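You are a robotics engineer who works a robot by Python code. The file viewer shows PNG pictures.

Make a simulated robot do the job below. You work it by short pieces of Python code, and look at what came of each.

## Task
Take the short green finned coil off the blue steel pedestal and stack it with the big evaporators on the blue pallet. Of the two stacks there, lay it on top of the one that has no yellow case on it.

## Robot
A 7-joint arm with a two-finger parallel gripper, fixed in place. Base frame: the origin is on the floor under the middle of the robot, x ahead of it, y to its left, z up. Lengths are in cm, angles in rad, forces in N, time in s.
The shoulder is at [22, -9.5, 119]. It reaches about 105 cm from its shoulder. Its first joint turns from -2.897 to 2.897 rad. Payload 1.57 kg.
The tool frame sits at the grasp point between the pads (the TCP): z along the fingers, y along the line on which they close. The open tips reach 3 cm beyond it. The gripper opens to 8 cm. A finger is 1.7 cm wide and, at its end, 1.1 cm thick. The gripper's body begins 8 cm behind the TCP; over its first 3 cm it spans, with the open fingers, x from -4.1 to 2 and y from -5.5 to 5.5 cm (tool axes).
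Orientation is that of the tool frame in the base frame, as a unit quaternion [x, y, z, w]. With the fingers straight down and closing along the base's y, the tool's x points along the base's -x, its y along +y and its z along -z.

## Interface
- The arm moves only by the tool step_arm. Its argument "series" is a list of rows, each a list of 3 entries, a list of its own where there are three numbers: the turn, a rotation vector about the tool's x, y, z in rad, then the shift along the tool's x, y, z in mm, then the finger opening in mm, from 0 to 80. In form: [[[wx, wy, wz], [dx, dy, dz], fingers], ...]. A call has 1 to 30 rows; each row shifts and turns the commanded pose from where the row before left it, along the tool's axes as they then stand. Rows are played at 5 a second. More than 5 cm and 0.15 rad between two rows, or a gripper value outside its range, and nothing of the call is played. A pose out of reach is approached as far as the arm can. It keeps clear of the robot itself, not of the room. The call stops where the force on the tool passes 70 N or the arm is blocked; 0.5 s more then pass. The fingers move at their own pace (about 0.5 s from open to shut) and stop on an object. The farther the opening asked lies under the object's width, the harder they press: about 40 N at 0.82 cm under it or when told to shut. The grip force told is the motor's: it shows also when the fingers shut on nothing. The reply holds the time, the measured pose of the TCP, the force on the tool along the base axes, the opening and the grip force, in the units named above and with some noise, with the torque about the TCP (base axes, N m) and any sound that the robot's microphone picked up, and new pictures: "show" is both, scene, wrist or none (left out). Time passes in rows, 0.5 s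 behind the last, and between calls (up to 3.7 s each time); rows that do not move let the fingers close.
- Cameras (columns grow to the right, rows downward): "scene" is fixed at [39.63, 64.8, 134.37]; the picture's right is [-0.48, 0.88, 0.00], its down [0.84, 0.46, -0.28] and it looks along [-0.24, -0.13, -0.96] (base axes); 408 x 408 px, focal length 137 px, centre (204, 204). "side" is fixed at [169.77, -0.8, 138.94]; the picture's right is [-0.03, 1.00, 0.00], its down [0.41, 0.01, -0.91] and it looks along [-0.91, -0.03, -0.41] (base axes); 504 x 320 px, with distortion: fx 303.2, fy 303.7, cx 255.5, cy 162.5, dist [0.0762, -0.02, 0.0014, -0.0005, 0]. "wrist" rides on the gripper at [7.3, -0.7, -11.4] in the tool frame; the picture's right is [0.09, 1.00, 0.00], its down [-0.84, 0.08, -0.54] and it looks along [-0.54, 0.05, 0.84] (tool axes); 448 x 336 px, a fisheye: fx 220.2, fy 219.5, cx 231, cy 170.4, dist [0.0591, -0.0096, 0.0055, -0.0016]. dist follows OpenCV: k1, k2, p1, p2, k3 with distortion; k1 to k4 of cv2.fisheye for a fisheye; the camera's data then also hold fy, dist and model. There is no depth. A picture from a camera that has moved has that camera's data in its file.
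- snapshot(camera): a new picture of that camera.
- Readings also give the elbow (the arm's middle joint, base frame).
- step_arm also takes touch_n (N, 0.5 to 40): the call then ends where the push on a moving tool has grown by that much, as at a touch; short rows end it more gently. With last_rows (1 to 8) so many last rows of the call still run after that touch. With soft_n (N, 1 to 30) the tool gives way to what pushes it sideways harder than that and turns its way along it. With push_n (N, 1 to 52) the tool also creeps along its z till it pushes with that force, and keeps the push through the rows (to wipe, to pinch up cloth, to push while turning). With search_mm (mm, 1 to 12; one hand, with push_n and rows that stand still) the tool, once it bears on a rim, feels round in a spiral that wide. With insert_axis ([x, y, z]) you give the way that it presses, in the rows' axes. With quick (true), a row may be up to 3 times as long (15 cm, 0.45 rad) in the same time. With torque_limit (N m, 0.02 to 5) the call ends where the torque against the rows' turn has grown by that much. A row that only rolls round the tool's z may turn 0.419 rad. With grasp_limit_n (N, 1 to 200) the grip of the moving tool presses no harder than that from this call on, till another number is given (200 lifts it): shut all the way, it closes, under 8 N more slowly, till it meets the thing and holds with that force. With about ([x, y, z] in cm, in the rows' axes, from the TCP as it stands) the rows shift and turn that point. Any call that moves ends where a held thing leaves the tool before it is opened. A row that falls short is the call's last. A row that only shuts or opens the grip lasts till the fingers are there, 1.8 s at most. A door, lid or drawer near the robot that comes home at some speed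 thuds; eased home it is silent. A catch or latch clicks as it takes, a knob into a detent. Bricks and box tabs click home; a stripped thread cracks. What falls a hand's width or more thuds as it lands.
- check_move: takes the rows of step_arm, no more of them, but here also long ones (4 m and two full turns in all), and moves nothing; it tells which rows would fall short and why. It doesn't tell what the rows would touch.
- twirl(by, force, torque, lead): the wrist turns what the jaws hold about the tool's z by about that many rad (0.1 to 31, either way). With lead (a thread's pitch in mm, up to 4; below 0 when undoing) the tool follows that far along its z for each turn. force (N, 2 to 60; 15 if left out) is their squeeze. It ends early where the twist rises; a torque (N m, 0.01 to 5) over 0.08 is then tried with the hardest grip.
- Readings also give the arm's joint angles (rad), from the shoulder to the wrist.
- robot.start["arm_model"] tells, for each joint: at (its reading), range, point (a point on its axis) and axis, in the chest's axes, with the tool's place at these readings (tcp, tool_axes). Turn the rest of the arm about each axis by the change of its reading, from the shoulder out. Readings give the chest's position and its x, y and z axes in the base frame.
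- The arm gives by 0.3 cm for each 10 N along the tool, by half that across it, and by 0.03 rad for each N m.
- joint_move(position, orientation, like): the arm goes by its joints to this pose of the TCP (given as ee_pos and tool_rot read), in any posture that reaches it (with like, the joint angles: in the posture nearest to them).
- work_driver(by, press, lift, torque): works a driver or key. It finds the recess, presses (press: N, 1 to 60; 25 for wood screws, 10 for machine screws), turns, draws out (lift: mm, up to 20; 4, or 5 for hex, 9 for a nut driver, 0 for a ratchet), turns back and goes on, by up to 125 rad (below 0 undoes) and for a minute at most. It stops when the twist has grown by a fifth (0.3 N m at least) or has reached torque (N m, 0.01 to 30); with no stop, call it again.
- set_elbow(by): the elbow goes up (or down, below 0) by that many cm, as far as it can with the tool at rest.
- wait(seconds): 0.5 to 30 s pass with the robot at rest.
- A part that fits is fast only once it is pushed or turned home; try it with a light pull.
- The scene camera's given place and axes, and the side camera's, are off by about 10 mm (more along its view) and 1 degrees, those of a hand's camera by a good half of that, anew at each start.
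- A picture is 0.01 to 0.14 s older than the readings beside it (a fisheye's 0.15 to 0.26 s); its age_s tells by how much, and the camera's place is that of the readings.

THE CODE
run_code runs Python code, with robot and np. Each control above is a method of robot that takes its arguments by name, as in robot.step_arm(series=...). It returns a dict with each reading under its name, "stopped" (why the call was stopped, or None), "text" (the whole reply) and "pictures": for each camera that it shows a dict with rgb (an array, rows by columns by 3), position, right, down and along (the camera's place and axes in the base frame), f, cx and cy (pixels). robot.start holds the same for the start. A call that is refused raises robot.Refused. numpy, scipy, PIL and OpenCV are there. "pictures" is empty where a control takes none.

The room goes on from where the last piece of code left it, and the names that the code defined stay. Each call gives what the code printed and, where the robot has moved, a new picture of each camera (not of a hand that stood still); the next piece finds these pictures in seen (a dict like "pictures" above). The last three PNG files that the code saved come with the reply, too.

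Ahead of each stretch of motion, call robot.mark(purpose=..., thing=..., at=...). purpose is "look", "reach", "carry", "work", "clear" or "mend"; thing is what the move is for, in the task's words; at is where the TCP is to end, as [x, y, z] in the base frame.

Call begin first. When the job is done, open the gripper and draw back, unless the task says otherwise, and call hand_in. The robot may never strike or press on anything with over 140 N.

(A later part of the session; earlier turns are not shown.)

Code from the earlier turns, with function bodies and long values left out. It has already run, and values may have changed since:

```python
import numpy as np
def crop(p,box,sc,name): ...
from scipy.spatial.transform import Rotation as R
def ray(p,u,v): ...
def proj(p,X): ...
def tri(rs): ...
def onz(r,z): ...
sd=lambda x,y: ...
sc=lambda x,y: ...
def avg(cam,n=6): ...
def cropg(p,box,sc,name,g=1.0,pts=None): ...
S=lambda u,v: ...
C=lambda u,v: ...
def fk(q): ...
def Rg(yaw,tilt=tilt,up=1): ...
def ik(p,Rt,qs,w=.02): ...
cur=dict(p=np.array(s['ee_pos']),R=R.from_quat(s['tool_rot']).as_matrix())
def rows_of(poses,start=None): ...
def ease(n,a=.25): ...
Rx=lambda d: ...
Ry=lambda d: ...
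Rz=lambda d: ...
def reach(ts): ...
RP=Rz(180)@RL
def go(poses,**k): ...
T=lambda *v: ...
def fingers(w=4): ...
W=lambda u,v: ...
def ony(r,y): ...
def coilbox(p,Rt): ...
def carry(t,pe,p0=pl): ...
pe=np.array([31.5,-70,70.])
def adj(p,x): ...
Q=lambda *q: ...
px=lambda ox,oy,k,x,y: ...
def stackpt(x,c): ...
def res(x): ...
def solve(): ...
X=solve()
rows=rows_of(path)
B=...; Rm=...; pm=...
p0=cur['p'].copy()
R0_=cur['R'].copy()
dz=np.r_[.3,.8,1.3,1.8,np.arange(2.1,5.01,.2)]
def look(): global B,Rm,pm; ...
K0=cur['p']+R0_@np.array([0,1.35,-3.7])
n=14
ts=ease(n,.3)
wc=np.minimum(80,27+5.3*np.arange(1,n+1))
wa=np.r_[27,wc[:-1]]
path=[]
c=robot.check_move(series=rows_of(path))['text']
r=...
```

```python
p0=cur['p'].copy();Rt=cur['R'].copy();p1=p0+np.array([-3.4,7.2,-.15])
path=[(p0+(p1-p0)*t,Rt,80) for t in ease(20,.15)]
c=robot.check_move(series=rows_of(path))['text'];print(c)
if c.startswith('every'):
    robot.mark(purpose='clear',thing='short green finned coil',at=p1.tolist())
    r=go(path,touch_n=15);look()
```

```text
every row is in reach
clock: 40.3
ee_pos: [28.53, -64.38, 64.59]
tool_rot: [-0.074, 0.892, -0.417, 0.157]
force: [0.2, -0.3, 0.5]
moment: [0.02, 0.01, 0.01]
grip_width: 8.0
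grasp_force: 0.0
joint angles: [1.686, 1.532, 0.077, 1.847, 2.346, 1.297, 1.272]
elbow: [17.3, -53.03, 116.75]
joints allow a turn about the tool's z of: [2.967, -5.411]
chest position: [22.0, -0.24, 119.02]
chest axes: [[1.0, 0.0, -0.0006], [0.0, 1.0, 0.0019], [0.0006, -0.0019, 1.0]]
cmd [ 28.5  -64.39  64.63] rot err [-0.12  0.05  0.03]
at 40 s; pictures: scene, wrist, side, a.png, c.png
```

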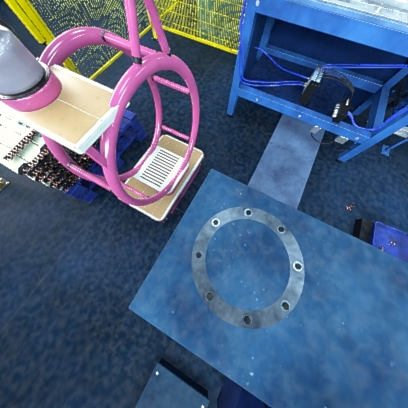

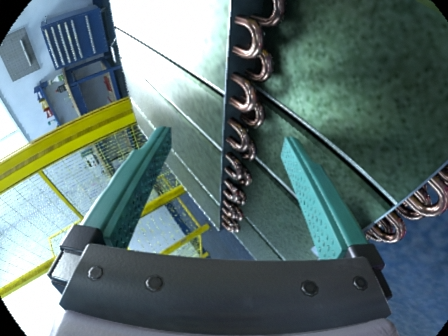

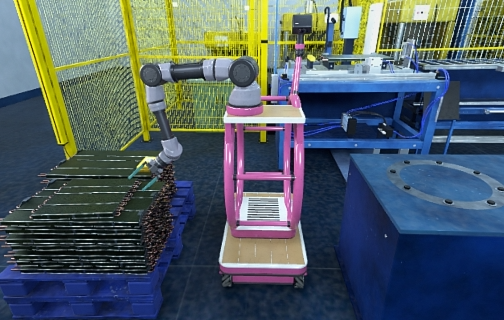

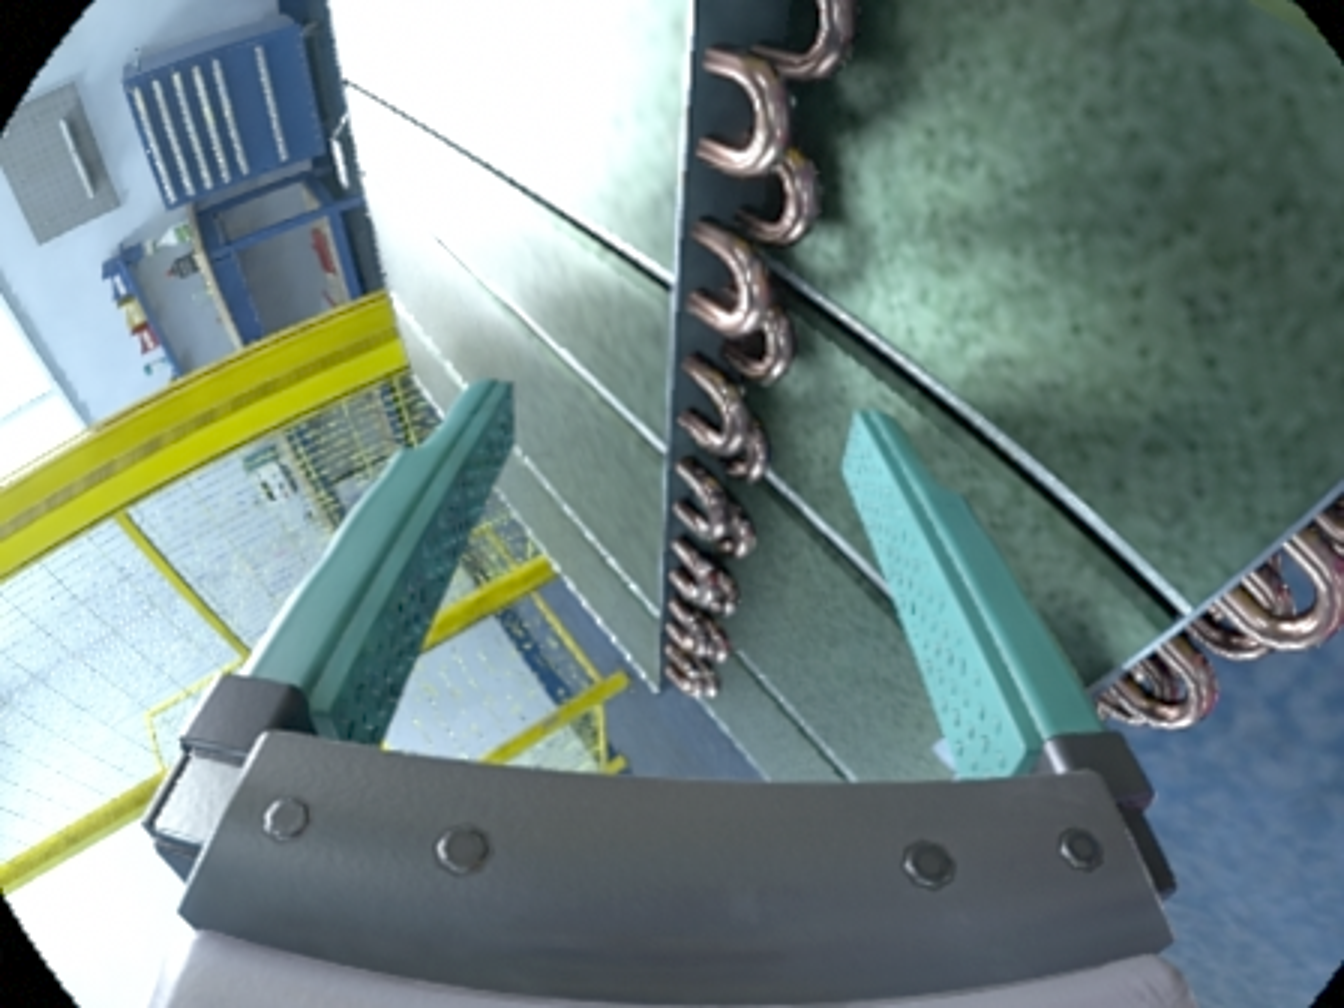

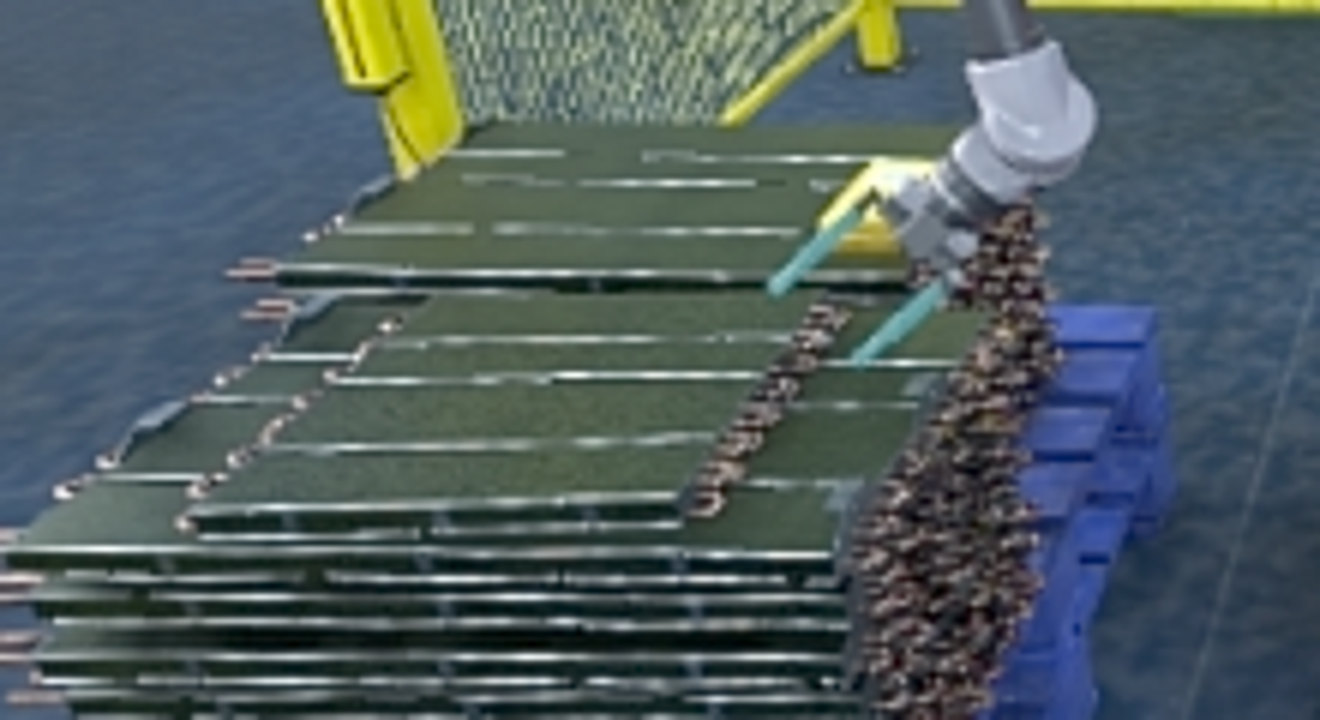

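```python
sdc=adj(B['side'],X[:6])
print('coil',[onz(ray(sdc,*px(0,130,6,*u)),61.1) for u in[(680,497),(195,511),(818,293)]])
print('stack',[onz(ray(sdc,*px(0,130,6,*u)),58.3) for u in[(836,552),(8,550),(995,311),(330,303)]])
print('wrist coil corner',onz(ray(B['wrist'],*px(0,0,3,660,693+20)),61.1),onz(ray(B['wrist'],*px(0,0,3,700,20)),61.1),'stack edge',onz(ray(B['wrist'],*px(0,0,3,710,710+20)),58.3),onz(ray(B['wrist'],*px(0,0,3,1290,15+20)),58.3))
p0=cur['p'].copy();p1=p0+np.array([0,7,15])
path=[(p0+(p1-p0)*t,Rt,80) for t in ease(9,.35)]
c=robot.check_move(series=rows_of(path))['text'];print(c)
if c.startswith('every'):
    robot.mark(purpose='clear',thing='short green finned coil',at=p1.tolist())
    r=go(path);look()
```

```text
coil [array([ 52.8, -68.4,  61.1]), array([  54.7, -102.5,   61.1]), array([ 19.8, -70.9,  61.1])]
stack [array([ 55.7, -56.1,  58.3]), array([  55.6, -116. ,   58.3]), array([ 17.9, -55.6,  58.3]), array([  17.2, -117.1,   58.3])]
wrist coil corner [ 55.5 -68.3  61.1] [ 20.7 -69.8  61.1] stack edge [ 59.1 -66.4  58.3] [ 17.5 -60.2  58.3]
every row is in reach
clock: 42.5
ee_pos: [28.64, -57.35, 79.54]
tool_rot: [-0.074, 0.892, -0.417, 0.158]
force: [0.2, 0.1, 0.7]
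moment: [0.02, 0.0, 0.01]
grip_width: 8.0
grasp_force: 0.1
joint angles: [1.696, 1.213, 0.079, 2.313, 2.321, 1.466, 1.154]
elbow: [16.93, -51.46, 130.68]
joints allow a turn about the tool's z of: [3.142, -5.585]
chest position: [22.0, -0.23, 119.02]
chest axes: [[1.0, 0.0, -0.0006], [0.0, 1.0, 0.0017], [0.0006, -0.0017, 1.0]]
cmd [ 28.5  -57.39  79.63] rot err [-0.11 -0.05  0.08]
at 43 s; pictures: scene, wrist, side, a.png, c.png
```

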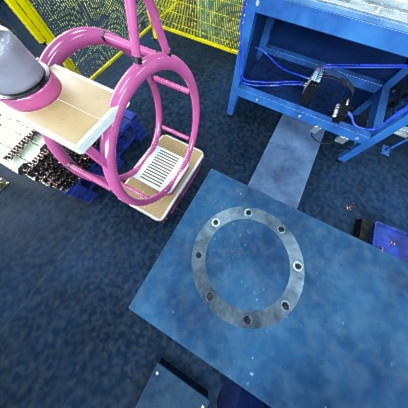

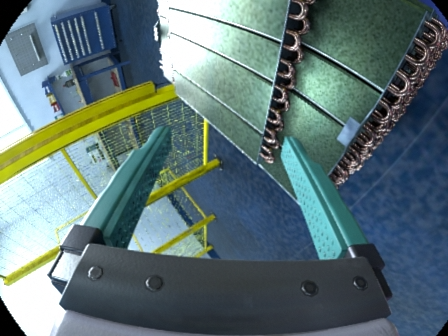

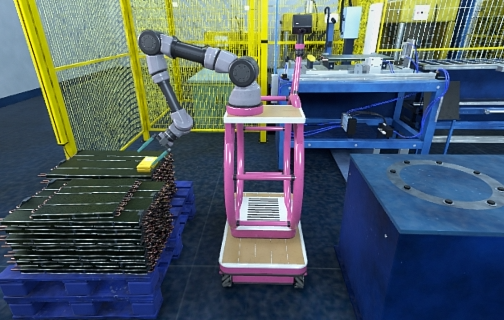

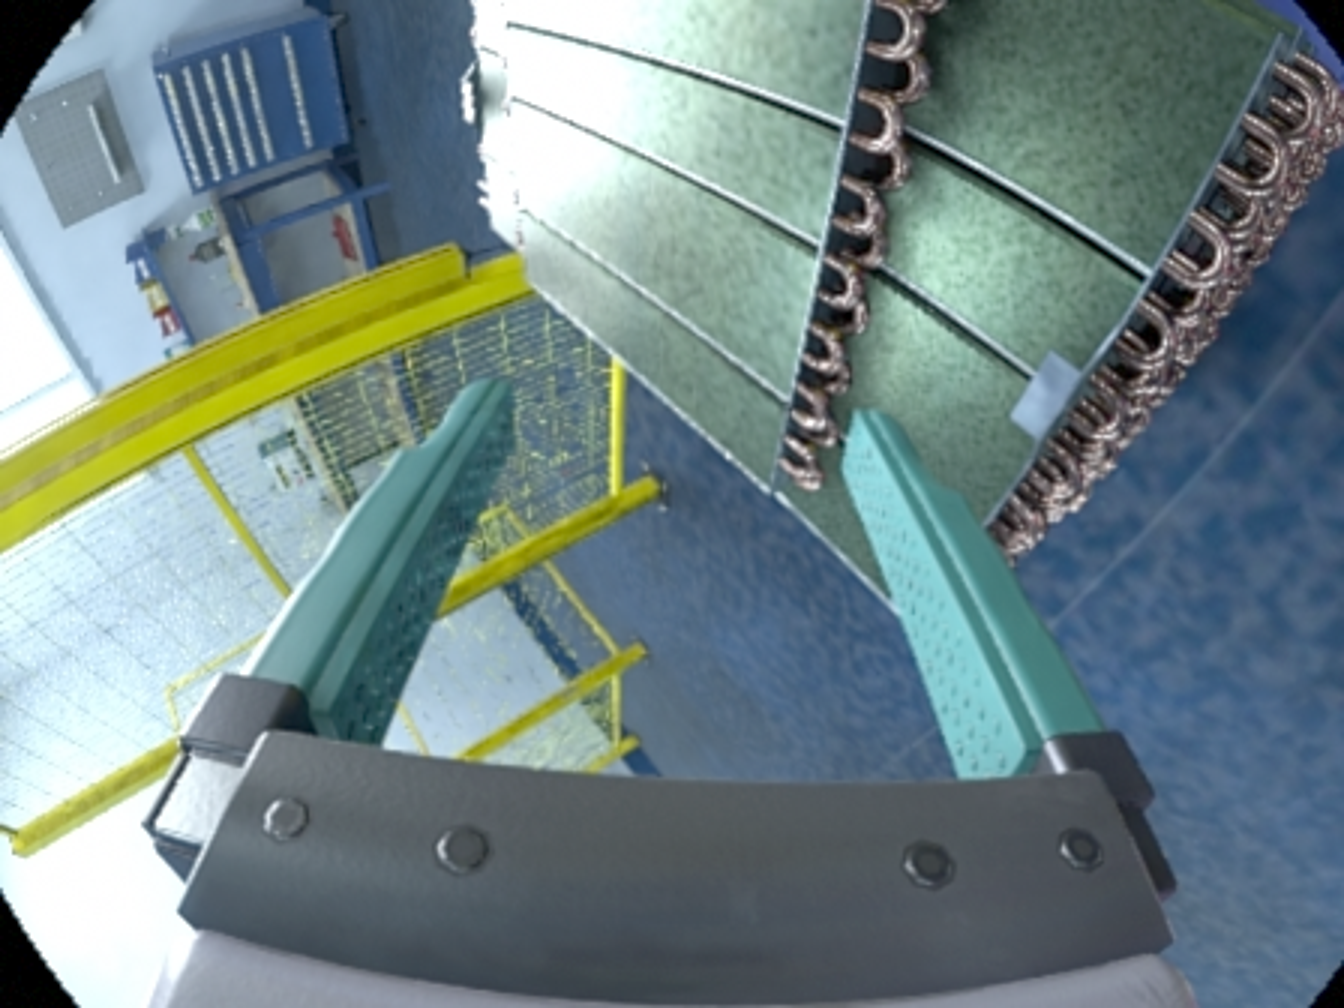

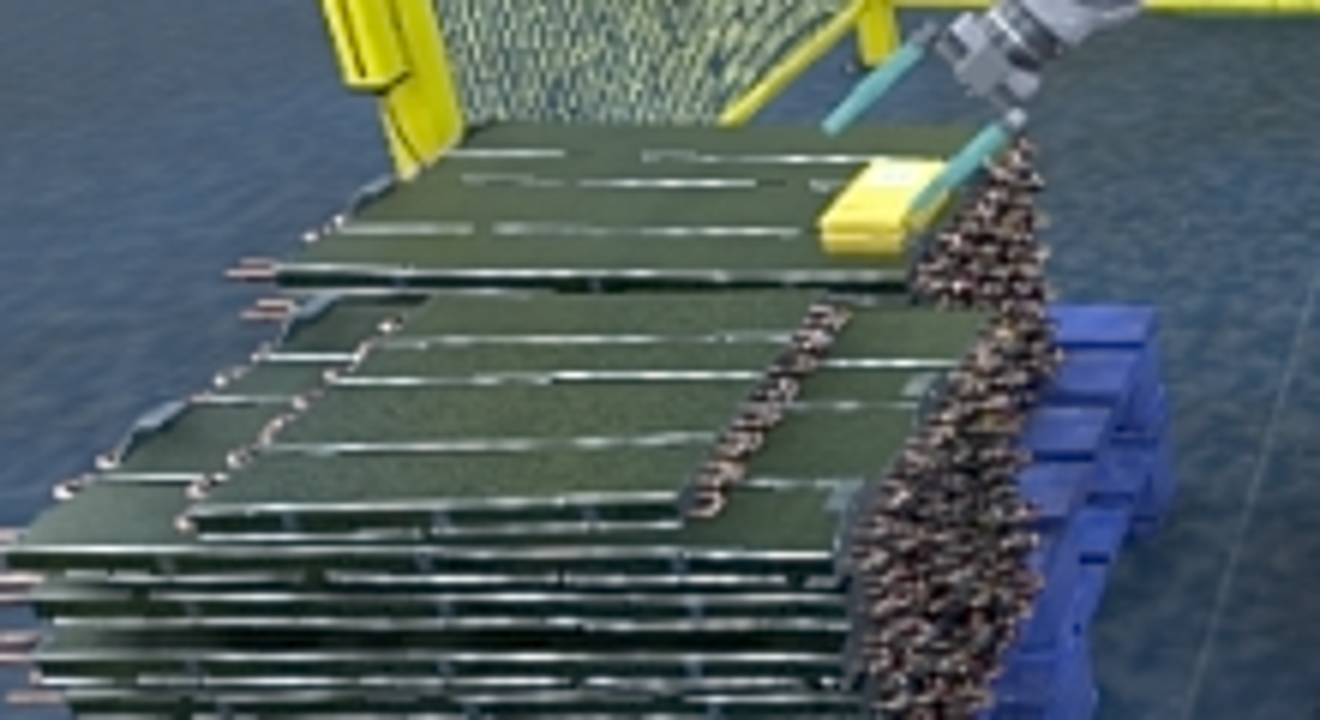

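Request:
hand_in()

```text
Handed in.
```

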